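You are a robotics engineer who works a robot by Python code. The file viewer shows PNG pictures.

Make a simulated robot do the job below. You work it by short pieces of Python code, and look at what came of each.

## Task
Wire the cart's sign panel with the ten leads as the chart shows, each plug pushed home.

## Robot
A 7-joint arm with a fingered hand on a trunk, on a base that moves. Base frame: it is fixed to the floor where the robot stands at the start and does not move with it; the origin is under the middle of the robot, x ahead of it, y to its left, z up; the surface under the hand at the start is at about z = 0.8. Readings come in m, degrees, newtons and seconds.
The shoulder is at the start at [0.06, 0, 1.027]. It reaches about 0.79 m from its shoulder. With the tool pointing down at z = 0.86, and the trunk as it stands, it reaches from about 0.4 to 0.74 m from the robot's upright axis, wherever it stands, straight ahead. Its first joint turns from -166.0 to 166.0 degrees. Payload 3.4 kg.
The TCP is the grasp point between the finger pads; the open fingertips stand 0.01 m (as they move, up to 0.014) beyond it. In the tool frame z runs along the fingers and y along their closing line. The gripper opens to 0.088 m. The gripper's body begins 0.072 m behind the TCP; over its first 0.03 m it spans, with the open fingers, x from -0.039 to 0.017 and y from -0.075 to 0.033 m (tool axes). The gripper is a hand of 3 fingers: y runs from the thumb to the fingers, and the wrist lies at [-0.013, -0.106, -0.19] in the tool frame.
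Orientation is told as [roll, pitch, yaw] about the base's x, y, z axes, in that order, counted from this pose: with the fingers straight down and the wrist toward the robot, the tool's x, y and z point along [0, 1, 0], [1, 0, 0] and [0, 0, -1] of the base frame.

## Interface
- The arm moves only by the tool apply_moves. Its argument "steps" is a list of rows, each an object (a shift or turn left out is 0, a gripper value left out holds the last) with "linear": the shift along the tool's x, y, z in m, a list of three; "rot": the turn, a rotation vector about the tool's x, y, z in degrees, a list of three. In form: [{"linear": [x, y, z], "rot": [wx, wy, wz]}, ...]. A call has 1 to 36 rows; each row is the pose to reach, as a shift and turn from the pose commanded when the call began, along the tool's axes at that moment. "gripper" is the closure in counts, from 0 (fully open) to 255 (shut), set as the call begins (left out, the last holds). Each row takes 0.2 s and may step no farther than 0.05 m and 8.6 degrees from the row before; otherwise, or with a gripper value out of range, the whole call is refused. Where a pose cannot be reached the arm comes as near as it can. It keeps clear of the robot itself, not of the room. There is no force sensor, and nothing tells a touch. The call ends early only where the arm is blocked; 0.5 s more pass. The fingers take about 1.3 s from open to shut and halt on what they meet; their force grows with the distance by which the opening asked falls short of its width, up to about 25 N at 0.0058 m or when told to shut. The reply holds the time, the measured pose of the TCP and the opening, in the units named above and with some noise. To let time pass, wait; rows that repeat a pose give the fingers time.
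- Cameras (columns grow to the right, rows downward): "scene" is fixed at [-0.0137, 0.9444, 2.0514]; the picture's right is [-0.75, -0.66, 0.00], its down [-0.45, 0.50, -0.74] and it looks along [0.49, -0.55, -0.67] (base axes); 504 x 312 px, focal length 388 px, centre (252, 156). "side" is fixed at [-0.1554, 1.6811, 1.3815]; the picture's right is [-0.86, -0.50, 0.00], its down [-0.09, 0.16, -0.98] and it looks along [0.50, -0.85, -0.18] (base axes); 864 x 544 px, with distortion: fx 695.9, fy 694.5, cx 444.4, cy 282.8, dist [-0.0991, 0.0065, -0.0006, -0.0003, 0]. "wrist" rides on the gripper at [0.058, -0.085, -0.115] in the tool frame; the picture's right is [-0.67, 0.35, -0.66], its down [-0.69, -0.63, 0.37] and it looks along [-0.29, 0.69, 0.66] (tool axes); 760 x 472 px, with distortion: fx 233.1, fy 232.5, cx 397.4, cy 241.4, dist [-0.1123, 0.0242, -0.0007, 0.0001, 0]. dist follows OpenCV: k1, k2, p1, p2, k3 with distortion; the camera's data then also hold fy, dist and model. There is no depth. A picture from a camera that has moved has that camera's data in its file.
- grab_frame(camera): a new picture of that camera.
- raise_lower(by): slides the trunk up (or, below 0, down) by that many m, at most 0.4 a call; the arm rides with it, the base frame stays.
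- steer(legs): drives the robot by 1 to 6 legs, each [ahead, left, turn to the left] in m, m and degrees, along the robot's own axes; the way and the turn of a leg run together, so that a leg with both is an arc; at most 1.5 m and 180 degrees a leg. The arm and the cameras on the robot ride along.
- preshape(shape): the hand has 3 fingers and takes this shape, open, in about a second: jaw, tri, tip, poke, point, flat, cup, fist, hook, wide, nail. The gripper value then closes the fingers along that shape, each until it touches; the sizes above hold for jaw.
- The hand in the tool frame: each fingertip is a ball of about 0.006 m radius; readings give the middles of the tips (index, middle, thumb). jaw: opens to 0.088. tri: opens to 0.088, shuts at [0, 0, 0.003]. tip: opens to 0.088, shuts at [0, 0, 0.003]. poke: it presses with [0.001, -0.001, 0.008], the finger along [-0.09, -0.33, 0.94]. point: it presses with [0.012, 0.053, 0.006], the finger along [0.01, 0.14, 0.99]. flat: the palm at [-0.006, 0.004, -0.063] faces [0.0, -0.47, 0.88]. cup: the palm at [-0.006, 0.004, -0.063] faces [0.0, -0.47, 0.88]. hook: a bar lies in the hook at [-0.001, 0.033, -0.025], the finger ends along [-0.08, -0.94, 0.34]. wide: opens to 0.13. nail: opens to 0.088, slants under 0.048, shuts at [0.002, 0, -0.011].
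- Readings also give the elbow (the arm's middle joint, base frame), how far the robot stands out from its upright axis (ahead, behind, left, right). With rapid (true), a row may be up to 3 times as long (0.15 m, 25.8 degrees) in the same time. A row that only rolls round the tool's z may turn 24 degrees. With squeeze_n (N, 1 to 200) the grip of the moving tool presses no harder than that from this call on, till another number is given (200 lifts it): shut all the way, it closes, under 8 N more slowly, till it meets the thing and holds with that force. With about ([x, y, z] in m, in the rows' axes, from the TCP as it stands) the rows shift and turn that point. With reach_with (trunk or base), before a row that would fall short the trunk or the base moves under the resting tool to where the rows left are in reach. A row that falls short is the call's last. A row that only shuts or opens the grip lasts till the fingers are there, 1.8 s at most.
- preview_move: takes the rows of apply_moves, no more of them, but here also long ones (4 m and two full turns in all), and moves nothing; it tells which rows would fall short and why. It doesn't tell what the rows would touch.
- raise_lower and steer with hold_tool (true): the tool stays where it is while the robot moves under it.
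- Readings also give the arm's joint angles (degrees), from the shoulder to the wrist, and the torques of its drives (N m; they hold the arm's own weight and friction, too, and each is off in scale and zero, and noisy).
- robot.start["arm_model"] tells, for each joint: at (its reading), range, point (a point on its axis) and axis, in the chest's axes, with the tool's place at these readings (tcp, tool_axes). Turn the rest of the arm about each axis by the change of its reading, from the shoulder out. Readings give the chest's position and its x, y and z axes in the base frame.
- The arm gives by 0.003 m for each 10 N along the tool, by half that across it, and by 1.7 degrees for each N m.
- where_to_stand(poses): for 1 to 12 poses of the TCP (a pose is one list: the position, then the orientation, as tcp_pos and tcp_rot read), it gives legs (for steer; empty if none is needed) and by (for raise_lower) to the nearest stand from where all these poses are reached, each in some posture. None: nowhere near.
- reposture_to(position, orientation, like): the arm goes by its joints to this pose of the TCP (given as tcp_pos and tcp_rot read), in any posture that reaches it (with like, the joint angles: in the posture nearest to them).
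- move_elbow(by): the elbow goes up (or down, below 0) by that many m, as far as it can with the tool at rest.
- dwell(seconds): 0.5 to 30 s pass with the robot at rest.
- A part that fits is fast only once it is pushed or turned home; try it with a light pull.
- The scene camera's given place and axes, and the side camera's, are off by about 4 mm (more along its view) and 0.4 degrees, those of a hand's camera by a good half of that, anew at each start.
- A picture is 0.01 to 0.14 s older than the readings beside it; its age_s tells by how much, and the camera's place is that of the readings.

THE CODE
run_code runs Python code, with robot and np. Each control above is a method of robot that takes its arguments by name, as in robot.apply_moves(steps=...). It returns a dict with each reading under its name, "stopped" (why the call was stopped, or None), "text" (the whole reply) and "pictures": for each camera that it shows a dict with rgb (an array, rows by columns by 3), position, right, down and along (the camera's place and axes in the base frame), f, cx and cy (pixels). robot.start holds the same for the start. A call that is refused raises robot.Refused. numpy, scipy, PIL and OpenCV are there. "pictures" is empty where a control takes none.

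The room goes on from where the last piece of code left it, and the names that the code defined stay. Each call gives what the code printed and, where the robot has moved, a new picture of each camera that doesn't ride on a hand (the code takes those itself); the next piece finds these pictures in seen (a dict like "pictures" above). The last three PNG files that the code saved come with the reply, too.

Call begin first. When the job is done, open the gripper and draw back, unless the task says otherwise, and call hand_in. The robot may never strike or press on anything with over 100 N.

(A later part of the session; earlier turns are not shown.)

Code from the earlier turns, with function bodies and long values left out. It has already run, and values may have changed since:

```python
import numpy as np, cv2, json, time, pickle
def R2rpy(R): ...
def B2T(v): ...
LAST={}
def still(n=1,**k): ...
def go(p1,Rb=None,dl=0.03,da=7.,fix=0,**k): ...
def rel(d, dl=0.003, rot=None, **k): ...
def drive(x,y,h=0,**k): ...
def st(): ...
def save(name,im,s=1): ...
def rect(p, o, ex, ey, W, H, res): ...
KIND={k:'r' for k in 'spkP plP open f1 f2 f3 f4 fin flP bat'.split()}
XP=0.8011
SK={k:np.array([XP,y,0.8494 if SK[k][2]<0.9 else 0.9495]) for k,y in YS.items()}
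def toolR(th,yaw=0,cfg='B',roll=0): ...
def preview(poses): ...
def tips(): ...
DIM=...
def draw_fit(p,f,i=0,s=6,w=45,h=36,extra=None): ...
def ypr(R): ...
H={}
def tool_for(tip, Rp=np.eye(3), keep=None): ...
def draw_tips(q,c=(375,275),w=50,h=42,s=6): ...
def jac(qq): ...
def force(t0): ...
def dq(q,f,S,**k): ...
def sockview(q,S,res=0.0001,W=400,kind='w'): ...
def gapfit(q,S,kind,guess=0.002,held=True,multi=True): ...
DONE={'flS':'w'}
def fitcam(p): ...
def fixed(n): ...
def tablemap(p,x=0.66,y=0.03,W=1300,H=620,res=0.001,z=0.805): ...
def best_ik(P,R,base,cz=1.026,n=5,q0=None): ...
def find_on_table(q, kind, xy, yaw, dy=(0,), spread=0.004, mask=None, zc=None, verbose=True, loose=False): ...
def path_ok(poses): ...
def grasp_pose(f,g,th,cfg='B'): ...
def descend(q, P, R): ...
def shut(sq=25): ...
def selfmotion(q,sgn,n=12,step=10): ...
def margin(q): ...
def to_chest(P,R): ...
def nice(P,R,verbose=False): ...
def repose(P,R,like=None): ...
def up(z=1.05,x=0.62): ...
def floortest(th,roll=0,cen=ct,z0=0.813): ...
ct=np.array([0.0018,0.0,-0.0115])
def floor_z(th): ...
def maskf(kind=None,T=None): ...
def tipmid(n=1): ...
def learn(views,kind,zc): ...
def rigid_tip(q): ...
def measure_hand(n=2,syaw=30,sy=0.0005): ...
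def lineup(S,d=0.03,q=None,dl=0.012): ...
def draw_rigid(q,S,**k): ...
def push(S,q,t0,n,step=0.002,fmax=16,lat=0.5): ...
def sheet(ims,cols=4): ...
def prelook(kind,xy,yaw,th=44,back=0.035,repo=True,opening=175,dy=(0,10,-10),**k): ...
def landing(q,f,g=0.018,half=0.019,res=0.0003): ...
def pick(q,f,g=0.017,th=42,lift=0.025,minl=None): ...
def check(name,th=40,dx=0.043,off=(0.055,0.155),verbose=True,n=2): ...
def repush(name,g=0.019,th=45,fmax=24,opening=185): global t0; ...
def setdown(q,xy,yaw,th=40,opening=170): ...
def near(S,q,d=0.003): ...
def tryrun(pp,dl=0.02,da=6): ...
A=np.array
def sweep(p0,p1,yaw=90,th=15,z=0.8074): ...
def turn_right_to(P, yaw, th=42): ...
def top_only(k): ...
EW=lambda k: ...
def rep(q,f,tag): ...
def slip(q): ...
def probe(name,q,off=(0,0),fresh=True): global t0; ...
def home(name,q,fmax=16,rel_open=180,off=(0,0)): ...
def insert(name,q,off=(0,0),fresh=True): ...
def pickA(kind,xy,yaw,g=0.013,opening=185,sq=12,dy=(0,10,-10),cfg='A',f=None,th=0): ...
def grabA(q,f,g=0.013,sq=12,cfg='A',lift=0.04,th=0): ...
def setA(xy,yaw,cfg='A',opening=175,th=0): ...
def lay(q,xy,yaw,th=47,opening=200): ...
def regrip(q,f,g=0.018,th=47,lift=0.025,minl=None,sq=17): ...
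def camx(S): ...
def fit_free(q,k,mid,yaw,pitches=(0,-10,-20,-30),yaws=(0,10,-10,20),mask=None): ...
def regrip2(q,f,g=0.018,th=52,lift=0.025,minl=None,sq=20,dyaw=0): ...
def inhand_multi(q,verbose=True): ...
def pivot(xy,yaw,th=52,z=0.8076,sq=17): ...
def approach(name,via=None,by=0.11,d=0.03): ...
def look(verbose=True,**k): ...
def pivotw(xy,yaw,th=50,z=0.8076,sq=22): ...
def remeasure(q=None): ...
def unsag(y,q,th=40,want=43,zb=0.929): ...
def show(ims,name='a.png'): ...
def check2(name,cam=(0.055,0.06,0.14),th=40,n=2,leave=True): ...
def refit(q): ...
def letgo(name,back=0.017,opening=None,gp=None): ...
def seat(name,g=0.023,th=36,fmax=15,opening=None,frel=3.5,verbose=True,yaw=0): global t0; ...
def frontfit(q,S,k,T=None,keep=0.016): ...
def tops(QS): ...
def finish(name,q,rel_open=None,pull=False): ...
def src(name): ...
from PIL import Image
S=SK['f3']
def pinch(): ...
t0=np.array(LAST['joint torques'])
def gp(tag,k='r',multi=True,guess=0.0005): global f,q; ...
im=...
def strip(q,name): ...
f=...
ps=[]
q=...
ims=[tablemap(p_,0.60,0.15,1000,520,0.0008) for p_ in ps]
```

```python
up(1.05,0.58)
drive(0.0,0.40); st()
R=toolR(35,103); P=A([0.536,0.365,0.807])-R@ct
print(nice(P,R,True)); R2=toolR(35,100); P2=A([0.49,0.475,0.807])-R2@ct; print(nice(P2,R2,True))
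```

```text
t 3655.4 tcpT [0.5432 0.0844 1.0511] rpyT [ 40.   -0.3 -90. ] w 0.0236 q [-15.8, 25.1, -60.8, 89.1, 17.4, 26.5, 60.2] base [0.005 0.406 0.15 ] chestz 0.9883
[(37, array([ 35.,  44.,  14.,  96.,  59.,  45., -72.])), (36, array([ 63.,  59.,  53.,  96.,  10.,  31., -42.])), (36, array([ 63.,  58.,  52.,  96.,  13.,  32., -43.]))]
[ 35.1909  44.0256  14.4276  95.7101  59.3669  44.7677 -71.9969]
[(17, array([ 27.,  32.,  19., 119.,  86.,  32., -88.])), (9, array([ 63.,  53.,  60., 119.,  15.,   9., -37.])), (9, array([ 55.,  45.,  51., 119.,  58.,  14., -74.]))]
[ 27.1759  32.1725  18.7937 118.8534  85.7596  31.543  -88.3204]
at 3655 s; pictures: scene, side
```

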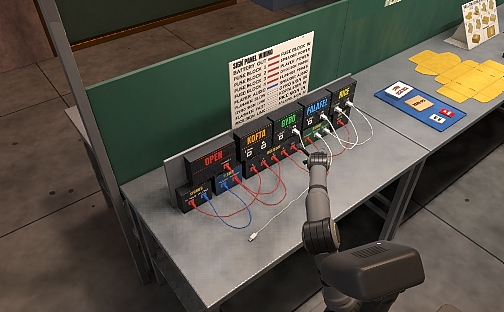

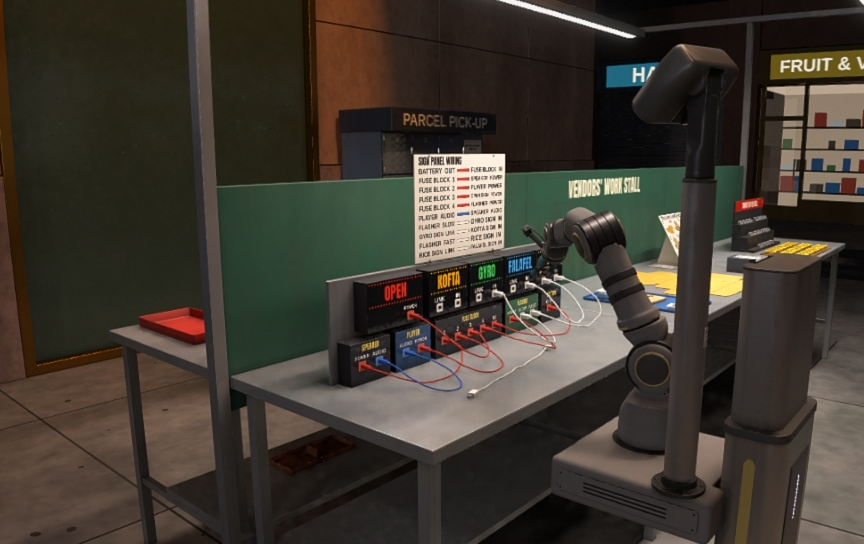

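```python
q,f=prelook('w',(0.536,0.365),103,35,opening=175)
print(f['mid'],f['yaw'],f['n'],f['inl'])
save('a.png',landing(q,f,0.016,0.019)); Image.fromarray(q['rgb']).save('c.png')
```

```text
loc [] rms 0.00 dP [0. 0. 0.] dR [0. 0. 0.]
t 3660.5 tcpT [0.516  0.3621 0.8246] rpyT [35.2 -0.2 13. ] w 0.027 q [36.6, 37.5, 13.2, 100.3, 59.5, 48.1, -71.5] base [0.005 0.406 0.15 ] chestz 0.988
 on table: mid [0.5334 0.3658 0.8051] ypr [103.6  -0.6  -0.2] n 128 121 rms 0.20
[0.5334 0.3658 0.8051] 103.6 128 121
at 3661 s; pictures: scene, side, a.png, c.png
```

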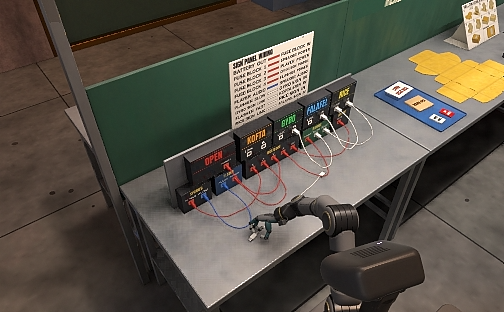

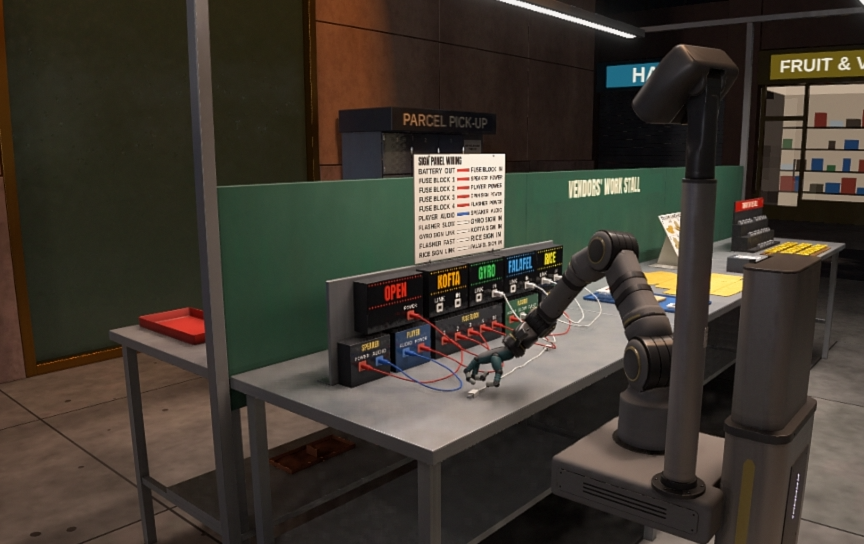

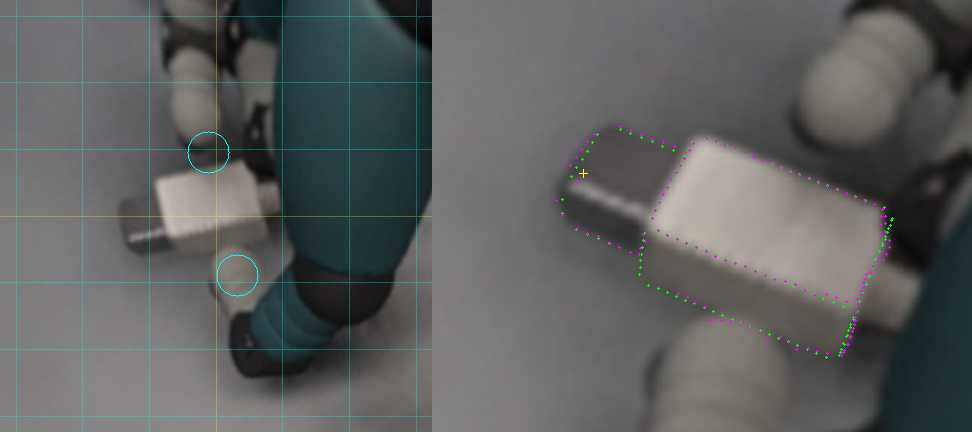

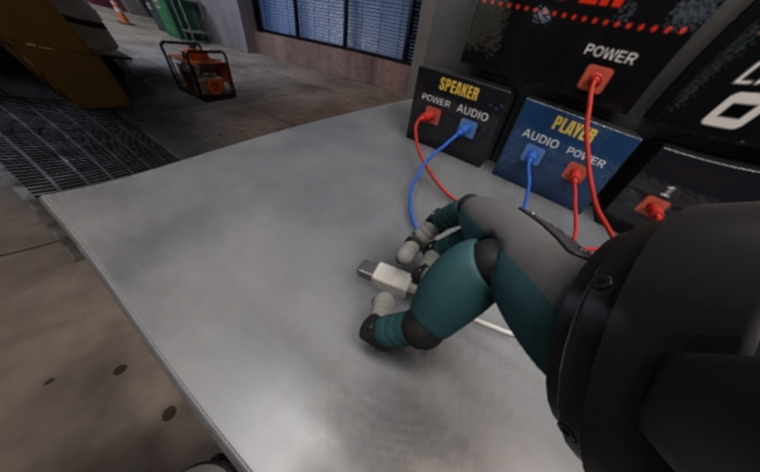

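```python
q,f,ims=pick(q,f,g=0.016,th=35,lift=0.014,minl=70); st()
R=toolR(35,100); P=A([0.505,0.475,0.822])-R@ct
ok=tryrun([(P,R)],dl=0.008); st()
still(2)
save('b.png',tablemap(fixed('scene'),0.60,0.15,1000,520,0.0008)); show(ims)
```

```text
at grasp, off by [ 0.2 -0.9  1.5] 0
 on table: mid [0.5302 0.3658 0.8055] ypr [105.    0.1   0.1] n 113 104 rms 0.25
 plug tip [0.5244 0.391  0.8209] ypr [104.6  -1.6   0.7] grip [ 3.  -2.7 -9.1] n 116 107 rms 0.24 dil -0.05
 width 0.0101 tips [  3.9   9.1  -9.9   2.3 -15.6 -10.6] pinch in plug frame [-16.5   0.6   1. ]
t 3673.2 tcpT [0.5328 0.368  0.8104] rpyT [35.4 -0.1 13.4] w 0.0101 q [34.8, 41.9, 13.4, 96.0, 59.0, 46.8, -70.4] base [0.005 0.405 0.15 ] chestz 0.988
t 3676.7 tcpT [0.5039 0.4808 0.8111] rpyT [34.8  0.2  9.9] w 0.01 q [31.6, 32.4, 24.9, 115.6, 77.1, 28.7, -79.4] base [0.005 0.406 0.15 ] chestz 0.988
at 3677 s; pictures: scene, side, b.png, a.png
```

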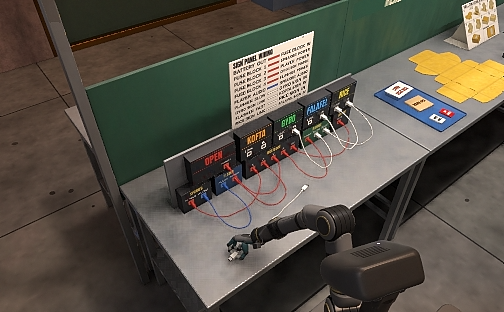

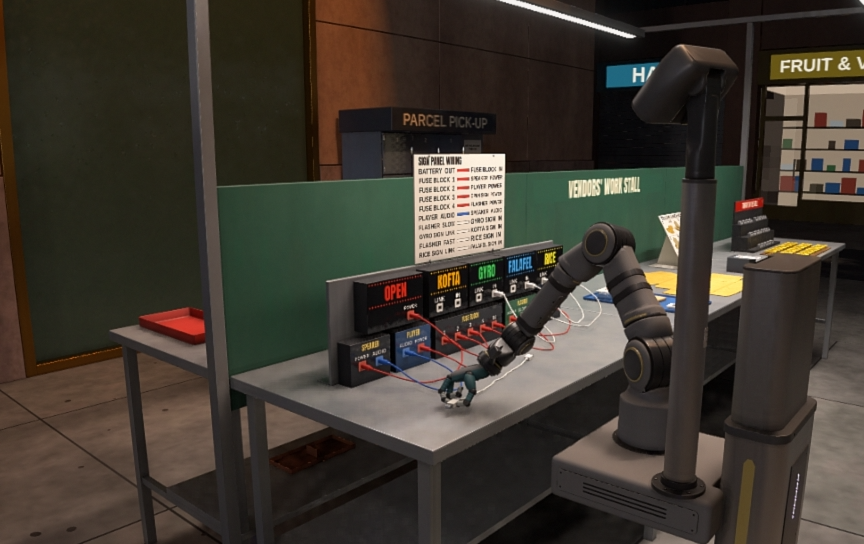

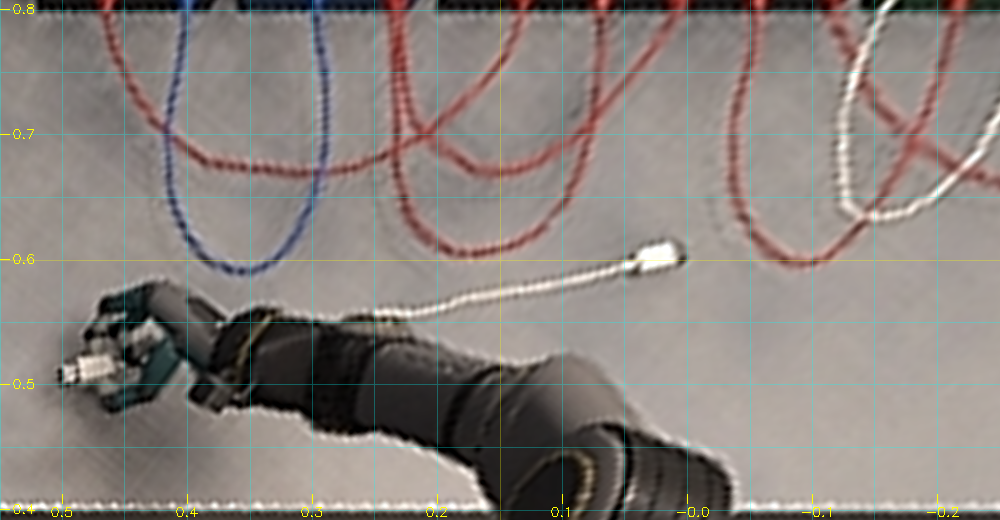

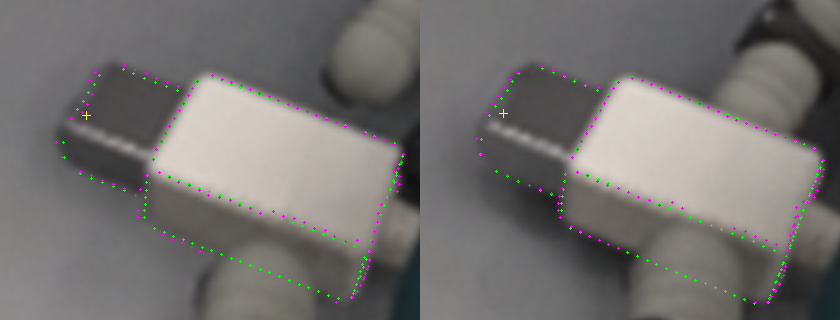

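```python
q=look(False)
r=setdown(q,(0.505,0.472),98,35,170); st(); 
q=look(False); Image.fromarray(q['rgb']).save('c.png')
up(1.05,0.55); drive(0.09,0.24); st()
m=tablemap(fixed('scene'),0.60,0.15,1000,520,0.0008); save('b.png',m)
xy=(0.600,0.02); yaw=-78
R=toolR(42,yaw); P=A([xy[0],xy[1],0.807])-R@ct; print(nice(P,R,True))
```

```text
t 3683.4 tcpT [0.5044 0.4773 0.8474] rpyT [35.1 -0.2  7.9] w 0.0292 q [31.7, 25.3, 24.6, 117.1, 74.4, 30.6, -71.4] base [0.005 0.405 0.15 ] chestz 0.988
t 3688.0 tcpT [0.5879 0.3097 1.0522] rpyT [35.1 -0.2  7.4] w 0.0293 q [28.1, 3.5, 19.2, 101.6, 48.8, 53.0, -27.7] base [ 0.09   0.238 -0.25 ] chestz 0.9875
[(3, array([-24.,  95., -87.,  57.,  39.,  89., 153.])), (3, array([-24.,  95., -87.,  57.,  39.,  89., 153.])), (3, array([-24.,  95., -87.,  57.,  39.,  89., 153.]))]
[-23.8366  95.2681 -86.7109  56.7651  39.1699  89.0491 152.5146]
at 3688 s; pictures: scene, side, c.png, b.png
```

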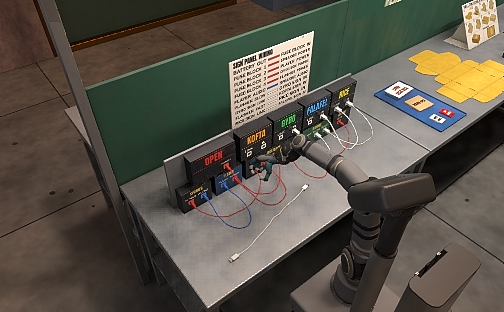

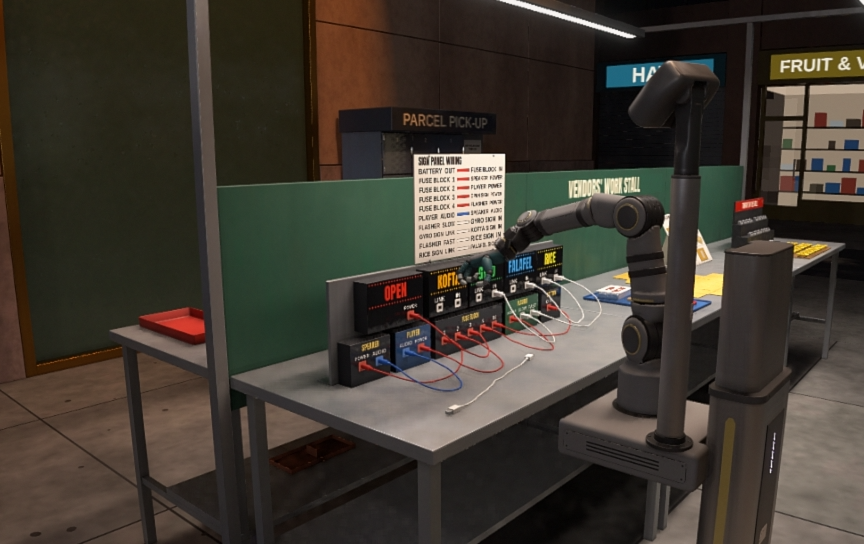

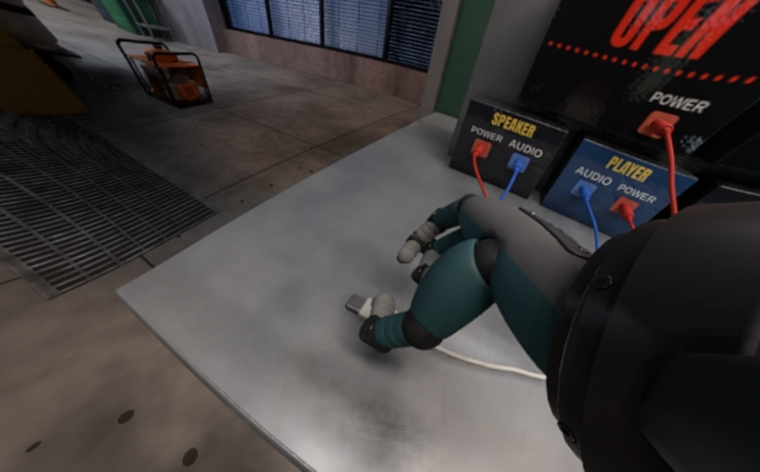

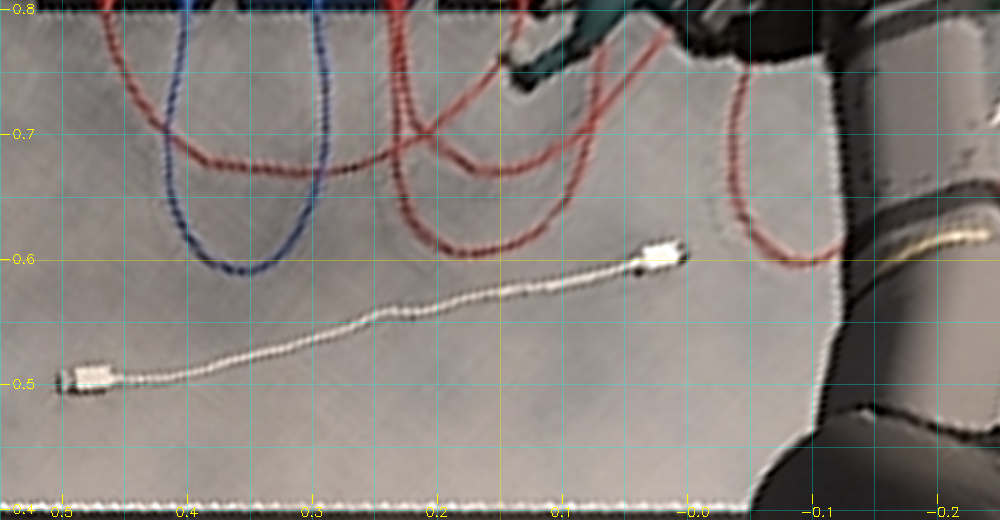

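```python
ok=turn_right_to(xy,yaw,42); print(ok); st(); print('elbow',B2T(np.array(LAST['elbow'])) if 'B2T' in globals() else LAST['elbow'])
if ok:
    q,f=prelook('w',xy,yaw,42,opening=175,repo=False)
    print(f['mid'],f['yaw'],f['n'],f['inl'],LAST['elbow'])
    save('a.png',landing(q,f,0.019,0.019)); Image.fromarray(q['rgb']).save('c.png')
```

```text
True
t 3696.3 tcpT [0.6193 0.0216 0.8608] rpyT [  42.    -0.1 -167.9] w 0.0293 q [-18.6, 83.5, -77.3, 46.8, 23.7, 94.8, 155.5] base [ 0.09   0.238 -0.25 ] chestz 0.988
elbow [0.4014 0.2874 1.0098]
loc [] rms 0.00 dP [0. 0. 0.] dR [0. 0. 0.]
t 3697.6 tcpT [0.6199 0.0246 0.8244] rpyT [  42.    -0.1 -167.9] w 0.028 q [-18.0, 86.9, -75.2, 45.5, 24.8, 93.2, 158.7] base [ 0.09   0.238 -0.25 ] chestz 0.988
 on table: mid [0.5988 0.027  0.8069] ypr [-83.    8.8   4.2] n 104 70 rms 0.40
[0.5988 0.027  0.8069] -83.0 104 70 [0.4495, 0.2098, 0.9954]
at 3698 s; pictures: scene, side, a.png, c.png
```

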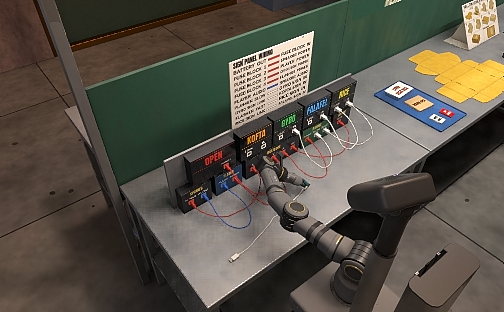

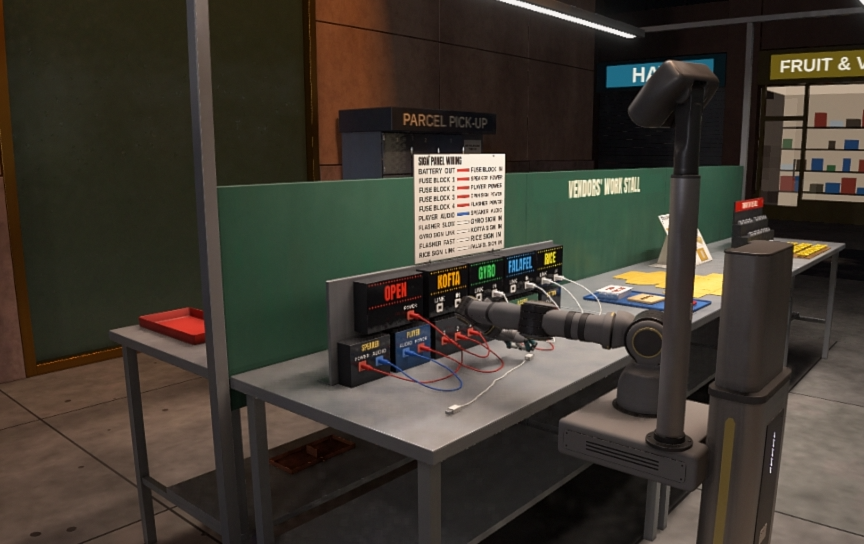

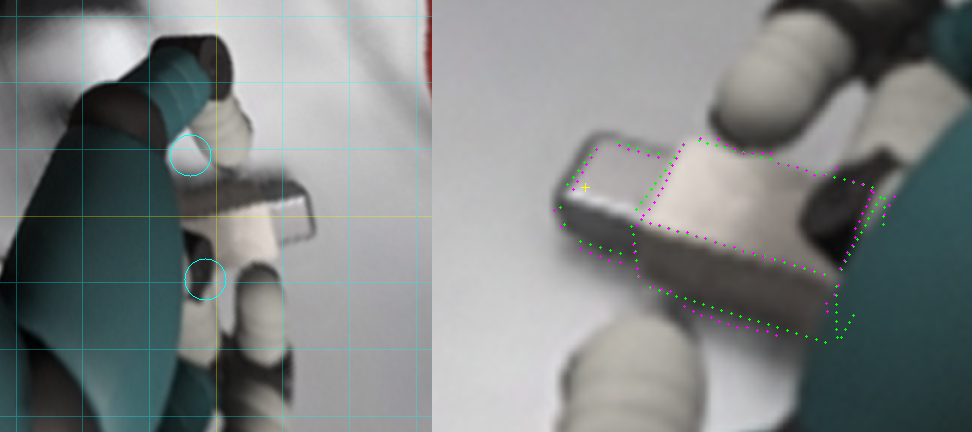

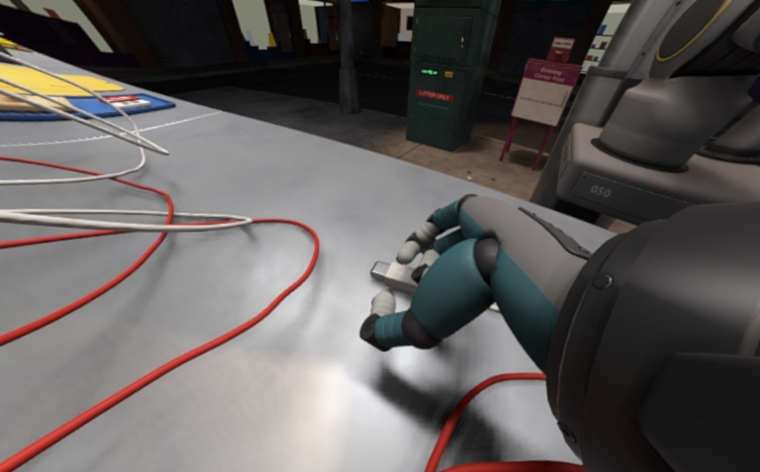

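```python
rel([-0.006,0.013,0.0],0.005); q=look(False)
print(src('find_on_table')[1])
f=find_on_table(q,'w',(0.598,0.027),-80,dy=(0,6,-6))
print(f['mid'],f['yaw'],f['n'],f['inl'])
save('a.png',landing(q,f,0.019,0.019))
```

```text
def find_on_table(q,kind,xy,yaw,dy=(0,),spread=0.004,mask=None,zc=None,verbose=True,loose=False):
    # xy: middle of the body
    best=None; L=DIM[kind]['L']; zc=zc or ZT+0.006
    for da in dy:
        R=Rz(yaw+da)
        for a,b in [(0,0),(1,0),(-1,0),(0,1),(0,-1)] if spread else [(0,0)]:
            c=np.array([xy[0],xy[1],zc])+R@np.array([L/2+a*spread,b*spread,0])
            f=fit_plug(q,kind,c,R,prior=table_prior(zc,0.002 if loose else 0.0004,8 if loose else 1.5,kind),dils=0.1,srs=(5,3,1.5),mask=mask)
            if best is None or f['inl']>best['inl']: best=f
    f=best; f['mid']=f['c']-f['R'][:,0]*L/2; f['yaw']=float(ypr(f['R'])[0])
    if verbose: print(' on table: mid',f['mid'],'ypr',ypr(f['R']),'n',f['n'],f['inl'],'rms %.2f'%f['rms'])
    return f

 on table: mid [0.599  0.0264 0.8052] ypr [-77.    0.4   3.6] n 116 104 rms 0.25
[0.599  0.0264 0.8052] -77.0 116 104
at 3699 s; pictures: scene, side, a.png
```

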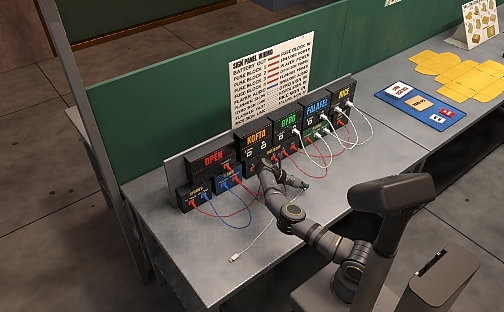

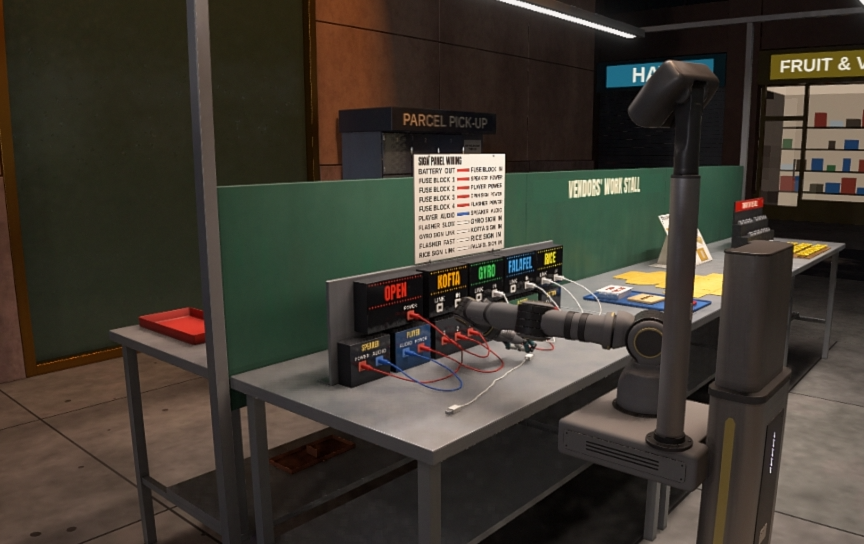

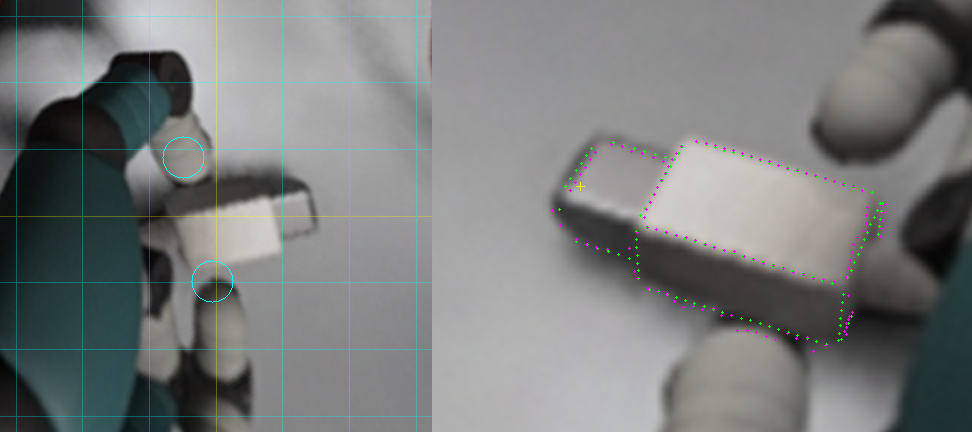

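```python
q,f,ims=pick(q,f,g=0.019,th=42,minl=70); st(); show(ims); Image.fromarray(q['rgb']).save('c.png')
S=SK['gL']; print('needed rpy',R2rpy(tool_for(S)[1]).round(1),'cam',camx(S))
```

```text
at grasp, off by [0.  0.7 0.7] 0
 on table: mid [0.602  0.0259 0.8052] ypr [-81.3   1.2   1.9] n 106 94 rms 0.26
 plug tip [ 0.6059 -0.0009  0.8287] ypr [-73.7  -2.3   0.7] grip [ 1.7 -0.8 -7. ] n 104 97 rms 0.23 dil -0.03
 width 0.0097 tips [  4.8   9.2  -8.9   1.4 -14.5 -10.2] pinch in plug frame [-19.4   1.9   2.8]
t 3711.3 tcpT [0.5966 0.0262 0.8208] rpyT [  42.1    0.  -167. ] w 0.0097 q [-26.1, 84.7, -74.9, 60.8, 24.0, 85.8, 156.2] base [ 0.09   0.238 -0.25 ] chestz 0.988
needed rpy [ 39.8  -1.  -93.4] cam 0.039768399728078774
at 3711 s; pictures: scene, side, a.png, c.png
```

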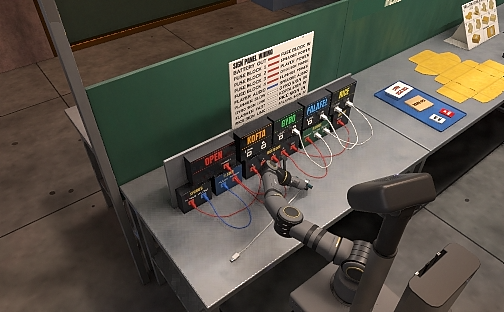

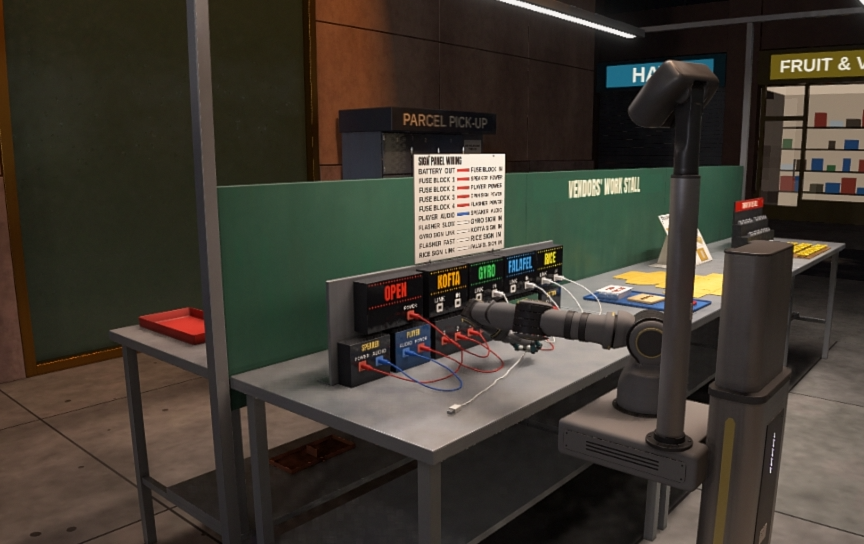

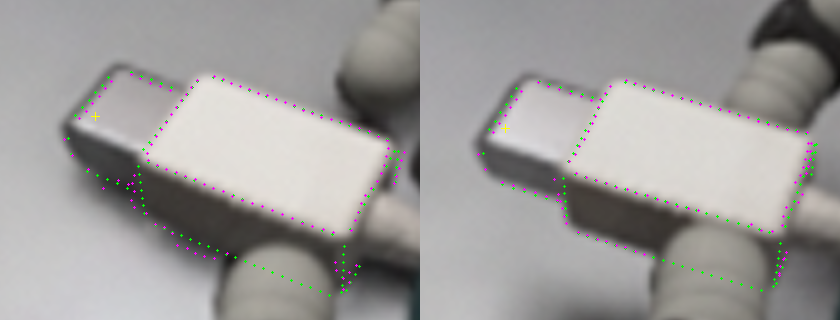

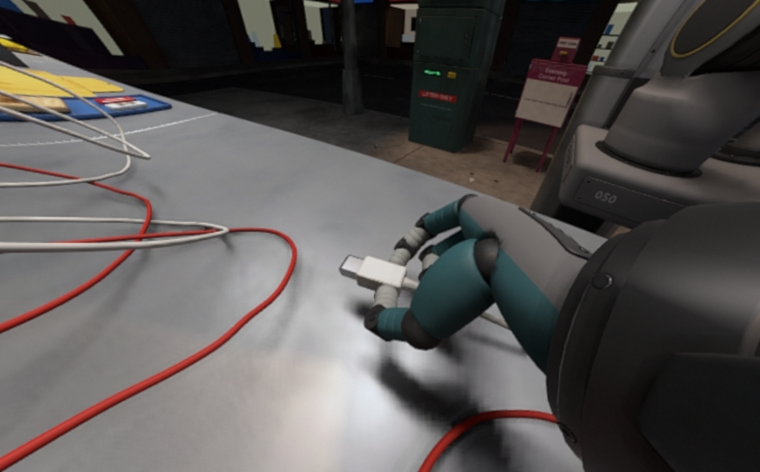

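```python
pp=[(A((0.53,-0.03,0.85)),toolR(42,-70)),(A((0.50,-0.17,0.86)),toolR(42,-60))]
ok=tryrun(pp,dl=0.012,da=4); print(ok,LAST['gripper_width']); st()
q,f=remeasure(); show([draw_fit(f['p'],f,s=5,w=42,h=32)])
save('b.png',tablemap(fixed('scene'),0.60,0.15,1000,520,0.0008))
print(preview([(A((0.55,-0.10,0.92)),toolR(42,-30)),(A((0.64,-0.01,0.96)),toolR(42,0))])[:250])
```

```text
True 0.0093
t 3716.3 tcpT [ 0.5001 -0.1699  0.858 ] rpyT [  42.1   -0.  -149.8] w 0.0093 q [-17.3, 73.6, -76.3, 93.3, 25.3, 39.1, 120.9] base [ 0.09   0.238 -0.25 ] chestz 0.992
  t 3717 rpy [ 41.3  -1.5 -91.9] cam 0.045 106 95 rms 0.23
every row is in reach
fingertips at the last pose, as now bent (base frame): [[0.624, -0.132, 0.97], [0.592, -0.115, 0.993], [0.625, -0.108, 0.97]]
at 3717 s; pictures: scene, side, a.png, b.png
```

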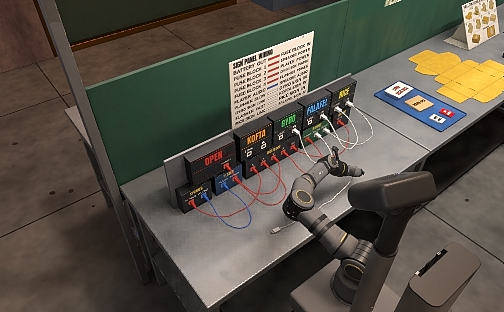

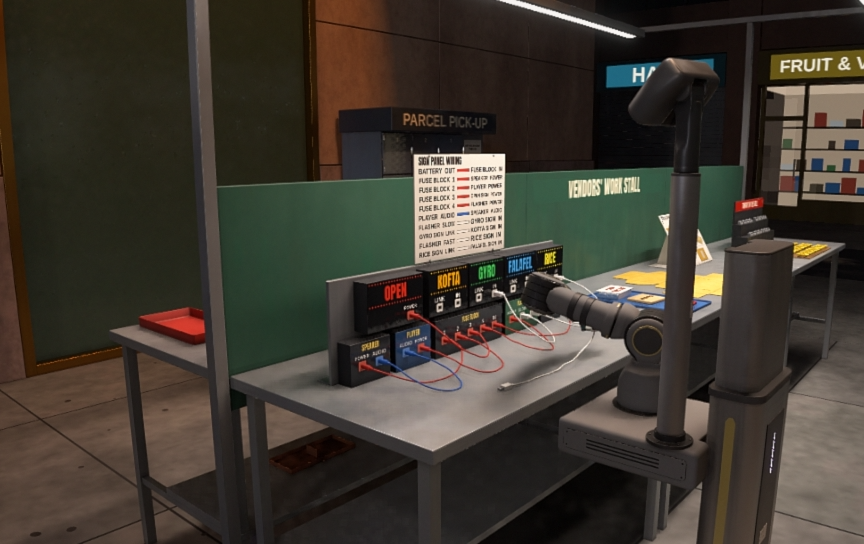

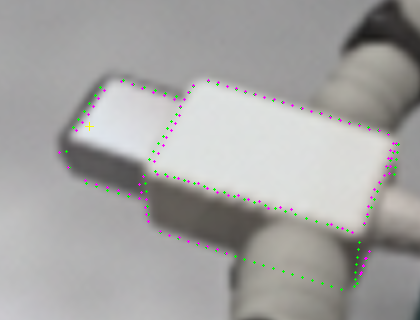

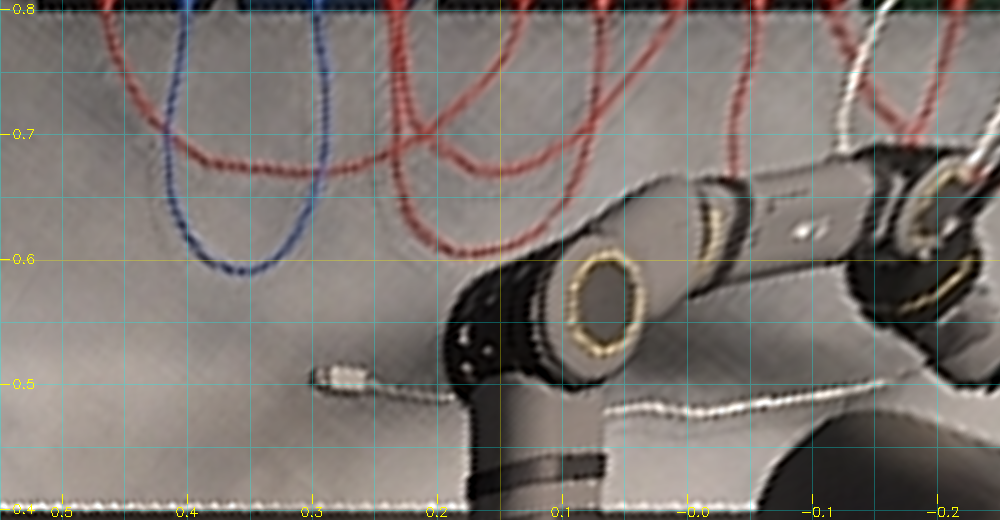

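```python
ok=tryrun([(A((0.55,-0.10,0.92)),toolR(42,-30)),(A((0.64,-0.01,0.96)),toolR(42,0))],dl=0.012,da=4); print(ok,LAST['gripper_width']); st()
drive(0.10,0.13,hold_tool=True)
tryrun([(A((0.68,0.0,0.955)),toolR(42,0))],dl=0.012); st()
q,f=remeasure(); ims=[draw_fit(f['p'],f,s=5,w=42,h=32)]
q,f=lineup(S,0.065,q); print('cam',camx(S),LAST['gripper_width']); ims+=[draw_fit(f['p'],f,s=5,w=42,h=32),sockview(q,S,W=320,kind='w')]
T=tips(); d=(T[0]+T[2])/2-H['c']; print('pinch',(H['R'].T@d*1000).round(1))
st(); show(ims); Image.fromarray(q['rgb']).save('c.png')
```

```text
True 0.0093
t 3722.0 tcpT [ 0.64   -0.0091  0.9608] rpyT [ 42.2   0.3 -89.9] w 0.0093 q [-31.8, 29.6, -64.3, 107.0, 11.5, 9.8, 77.2] base [ 0.09   0.238 -0.25 ] chestz 0.992
t 3726.1 tcpT [0.6795 0.0006 0.9553] rpyT [ 41.9   0.2 -90. ] w 0.0093 q [-56.1, 43.5, -77.3, 106.7, 16.5, 18.8, 91.4] base [0.1   0.131 0.05 ] chestz 0.9913
  t 3726 rpy [ 39.5  -2.7 -89.8] cam 0.045 108 101 rms 0.22
 plug tip [0.7352 0.0006 0.9489] ypr [ 1.4 -0.1 -1.5] grip [ 1.5 -2.  -8. ] n 103 102 rms 0.17 dil -0.02
 tilt 39.5 rpy [ 39.5  -1.7 -91.2] tips [ 0.0031  0.0086 -0.0087  0.0019 -0.0147 -0.0095]
cam 0.04214202169117143 0.0092
pinch [-19.3   1.    1.4]
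t 3728.5 tcpT [ 0.707  -0.0022  0.9415] rpyT [ 39.5  -3.  -89.8] w 0.0092 q [-49.8, 50.4, -73.3, 98.3, 17.0, 22.1, 92.5] base [0.1   0.131 0.05 ] chestz 0.9913
at 3729 s; pictures: scene, side, a.png, c.png
```

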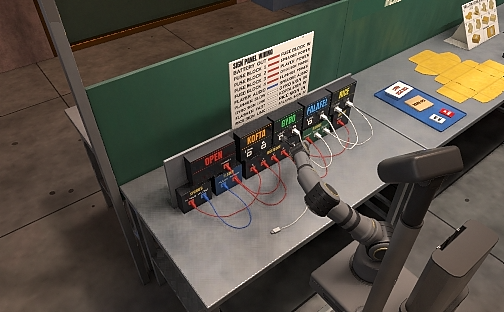

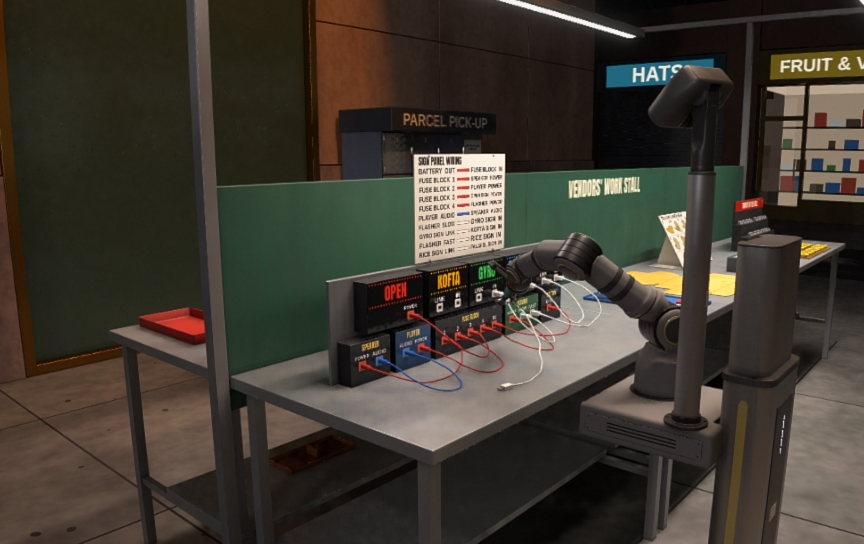

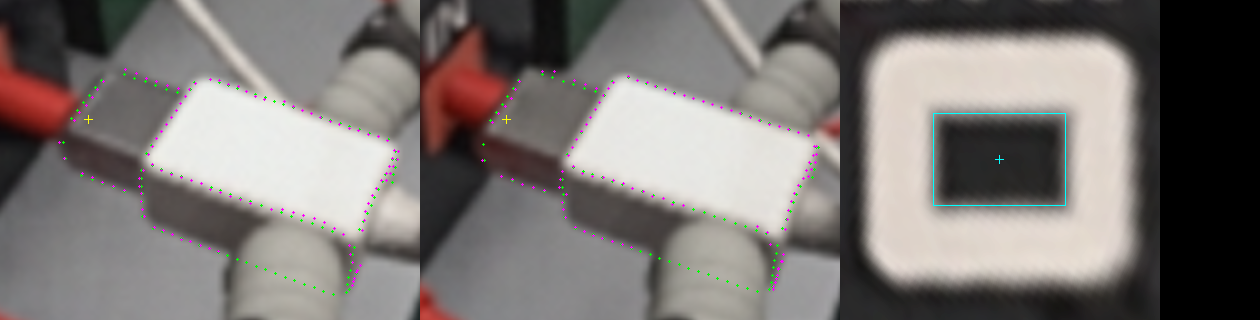

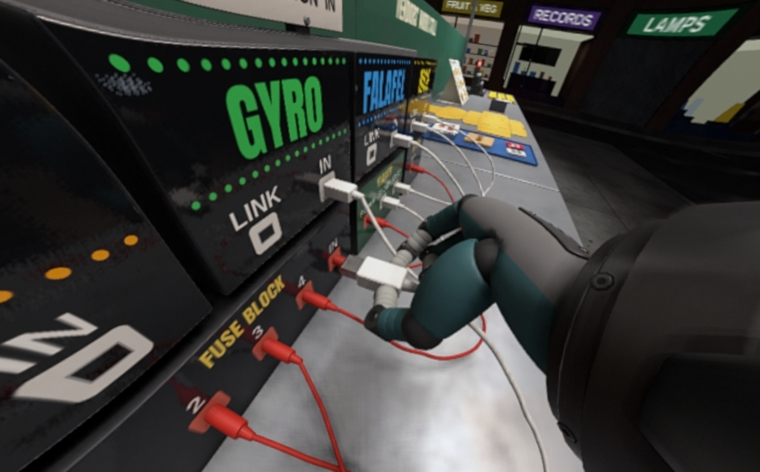

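```python
q,f=lineup(S,0.03,q,dl=0.008); print('cam',camx(S))
ok,q,ims=insert('gL',q); st(); show(ims); Image.fromarray(q['rgb']).save('c.png')
```

```text
plug tip [ 0.7711 -0.0007  0.9494] ypr [ 1.3 -1.3  0.3] grip [ 1.6 -2.2 -8.1] n 107 104 rms 0.19 dil -0.01
 tilt 38.1 rpy [ 38.1  -2.  -92.3] tips [ 0.0031  0.0086 -0.0087  0.0019 -0.0147 -0.0095]
cam 0.03760016439809222
 refit: side 0.06, along sight -0.17 101
 near [-3.  -0.5 -0.2] []
 probe (-0.6 -0.5 -1.7):0 (-1.1 0.0 -0.8):0 (1.5 1.9 0.9):-0 (1.9 0.5 1.6):2 (2.1 0.4 1.4):1 (3.4 -0.7 0.0):2 | slip [-0.1  0.2 -0.2] [ 0.1 -1.6  2.7] 86 []
 depth:force 5.3:3 6.3:5 7.3:6 8.8:8 10.4:12 10.1:13 12.5:9 12.6:12 15.2:16 16.9:17 lat [1.1 0.6] [17.  -1.7  0.2]
 gap -0.03 [ 1.4 -1.7 -0.9] 77 68
 last push [17, 16, 18] released: gap 1.26 [-1.  -0.6  0.4] 85 80 []
gL gap [2.96, 2.53] [-1.6  1.9 -0.3] 104 93 []
HOME
t 3779.2 tcpT [ 0.7578 -0.0659  0.9864] rpyT [ 40.   0. -90.] w 0.0286 q [-26.8, 49.0, -63.0, 75.5, 19.8, 31.0, 83.9] base [0.1   0.131 0.05 ] chestz 0.9916
at 3779 s; pictures: scene, side, a.png, c.png
```

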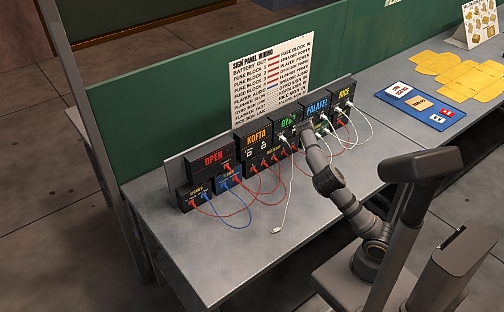

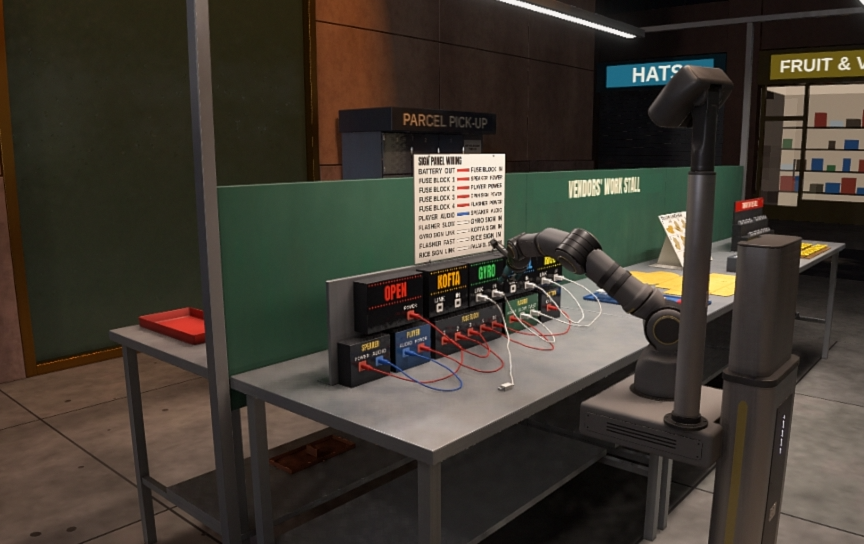

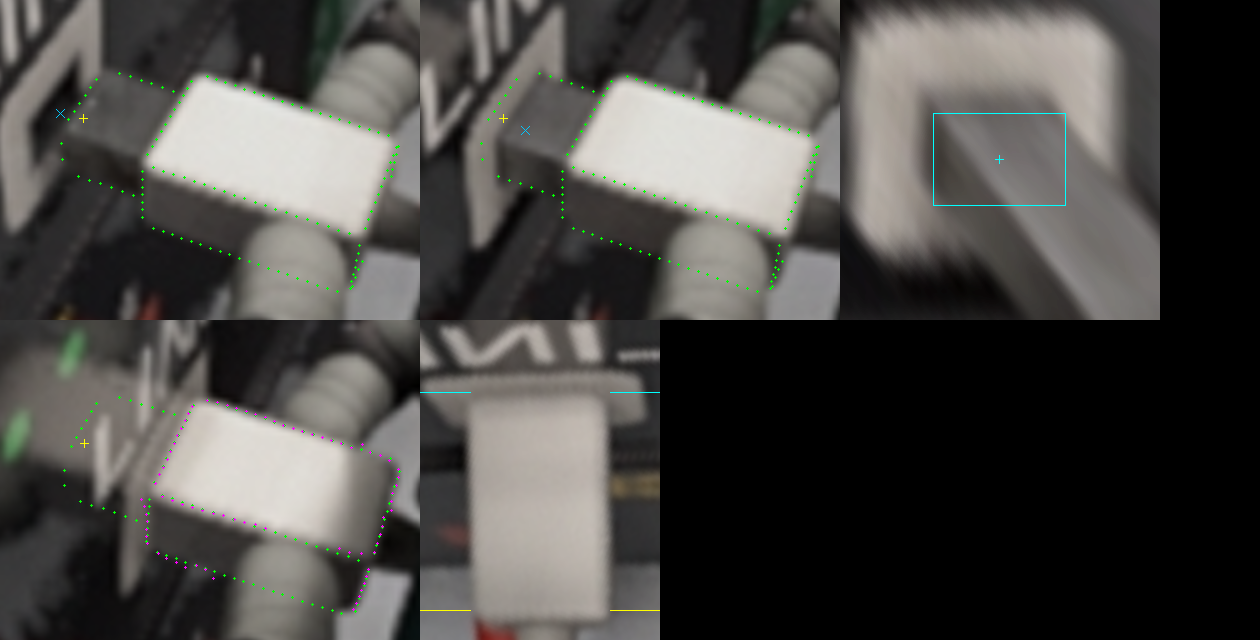

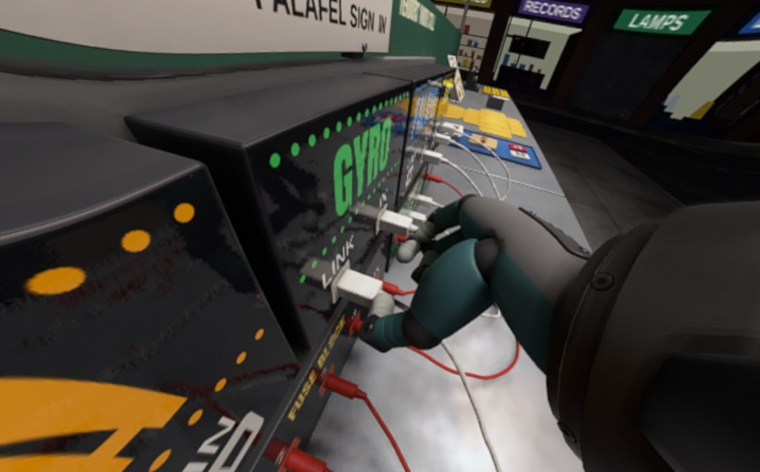

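```python
ims=[]
rel([-0.03,0,0.01],0.012)
for P in [(0.715,0.03,0.97),(0.725,0.045,0.945)]:
    go(A(P),toolR(40,0),dl=0.012); 
    for i in range(2):
        q=look(False)
        for n in ['gL','gI']:
            f=gapfit(q,SK[n],'w',0.001,held=False); print(P,n,'gap %.2f'%(f['gap']*1000),ypr(f['R']),f['n'],f['inl'],q['nob'])
    ims+=[strip(q,'gL'),strip(q,'gI')]
save('a.png',np.hstack(ims)); Image.fromarray(q['rgb']).save('c.png')
save('b.png',tablemap(fixed('scene'),0.60,0.15,1000,520,0.0008))
```

```text
(0.715, 0.03, 0.97) gL gap 1.04 [-2.3  0.9  0.7] 105 95 ['kI', 'faL']
(0.715, 0.03, 0.97) gI gap 1.30 [-3.7  0.8 -5.6] 104 97 ['kI', 'faL']
(0.715, 0.03, 0.97) gL gap 1.09 [-2.7  1.1  0.7] 105 95 ['kI', 'faL']
(0.715, 0.03, 0.97) gI gap 1.27 [-3.8  0.9 -5.6] 104 96 ['kI', 'faL']
(0.725, 0.045, 0.945) gL gap 1.21 [-2.2  0.8  0.1] 105 95 ['kI']
(0.725, 0.045, 0.945) gI gap 1.63 [-3.5  0.  -6. ] 103 93 ['kI']
(0.725, 0.045, 0.945) gL gap 1.24 [-2.3  0.8  0. ] 104 96 ['kI']
(0.725, 0.045, 0.945) gI gap 1.61 [-3.4 -0.  -5.8] 104 93 ['kI']
at 3785 s; pictures: scene, side, a.png, c.png, b.png
```

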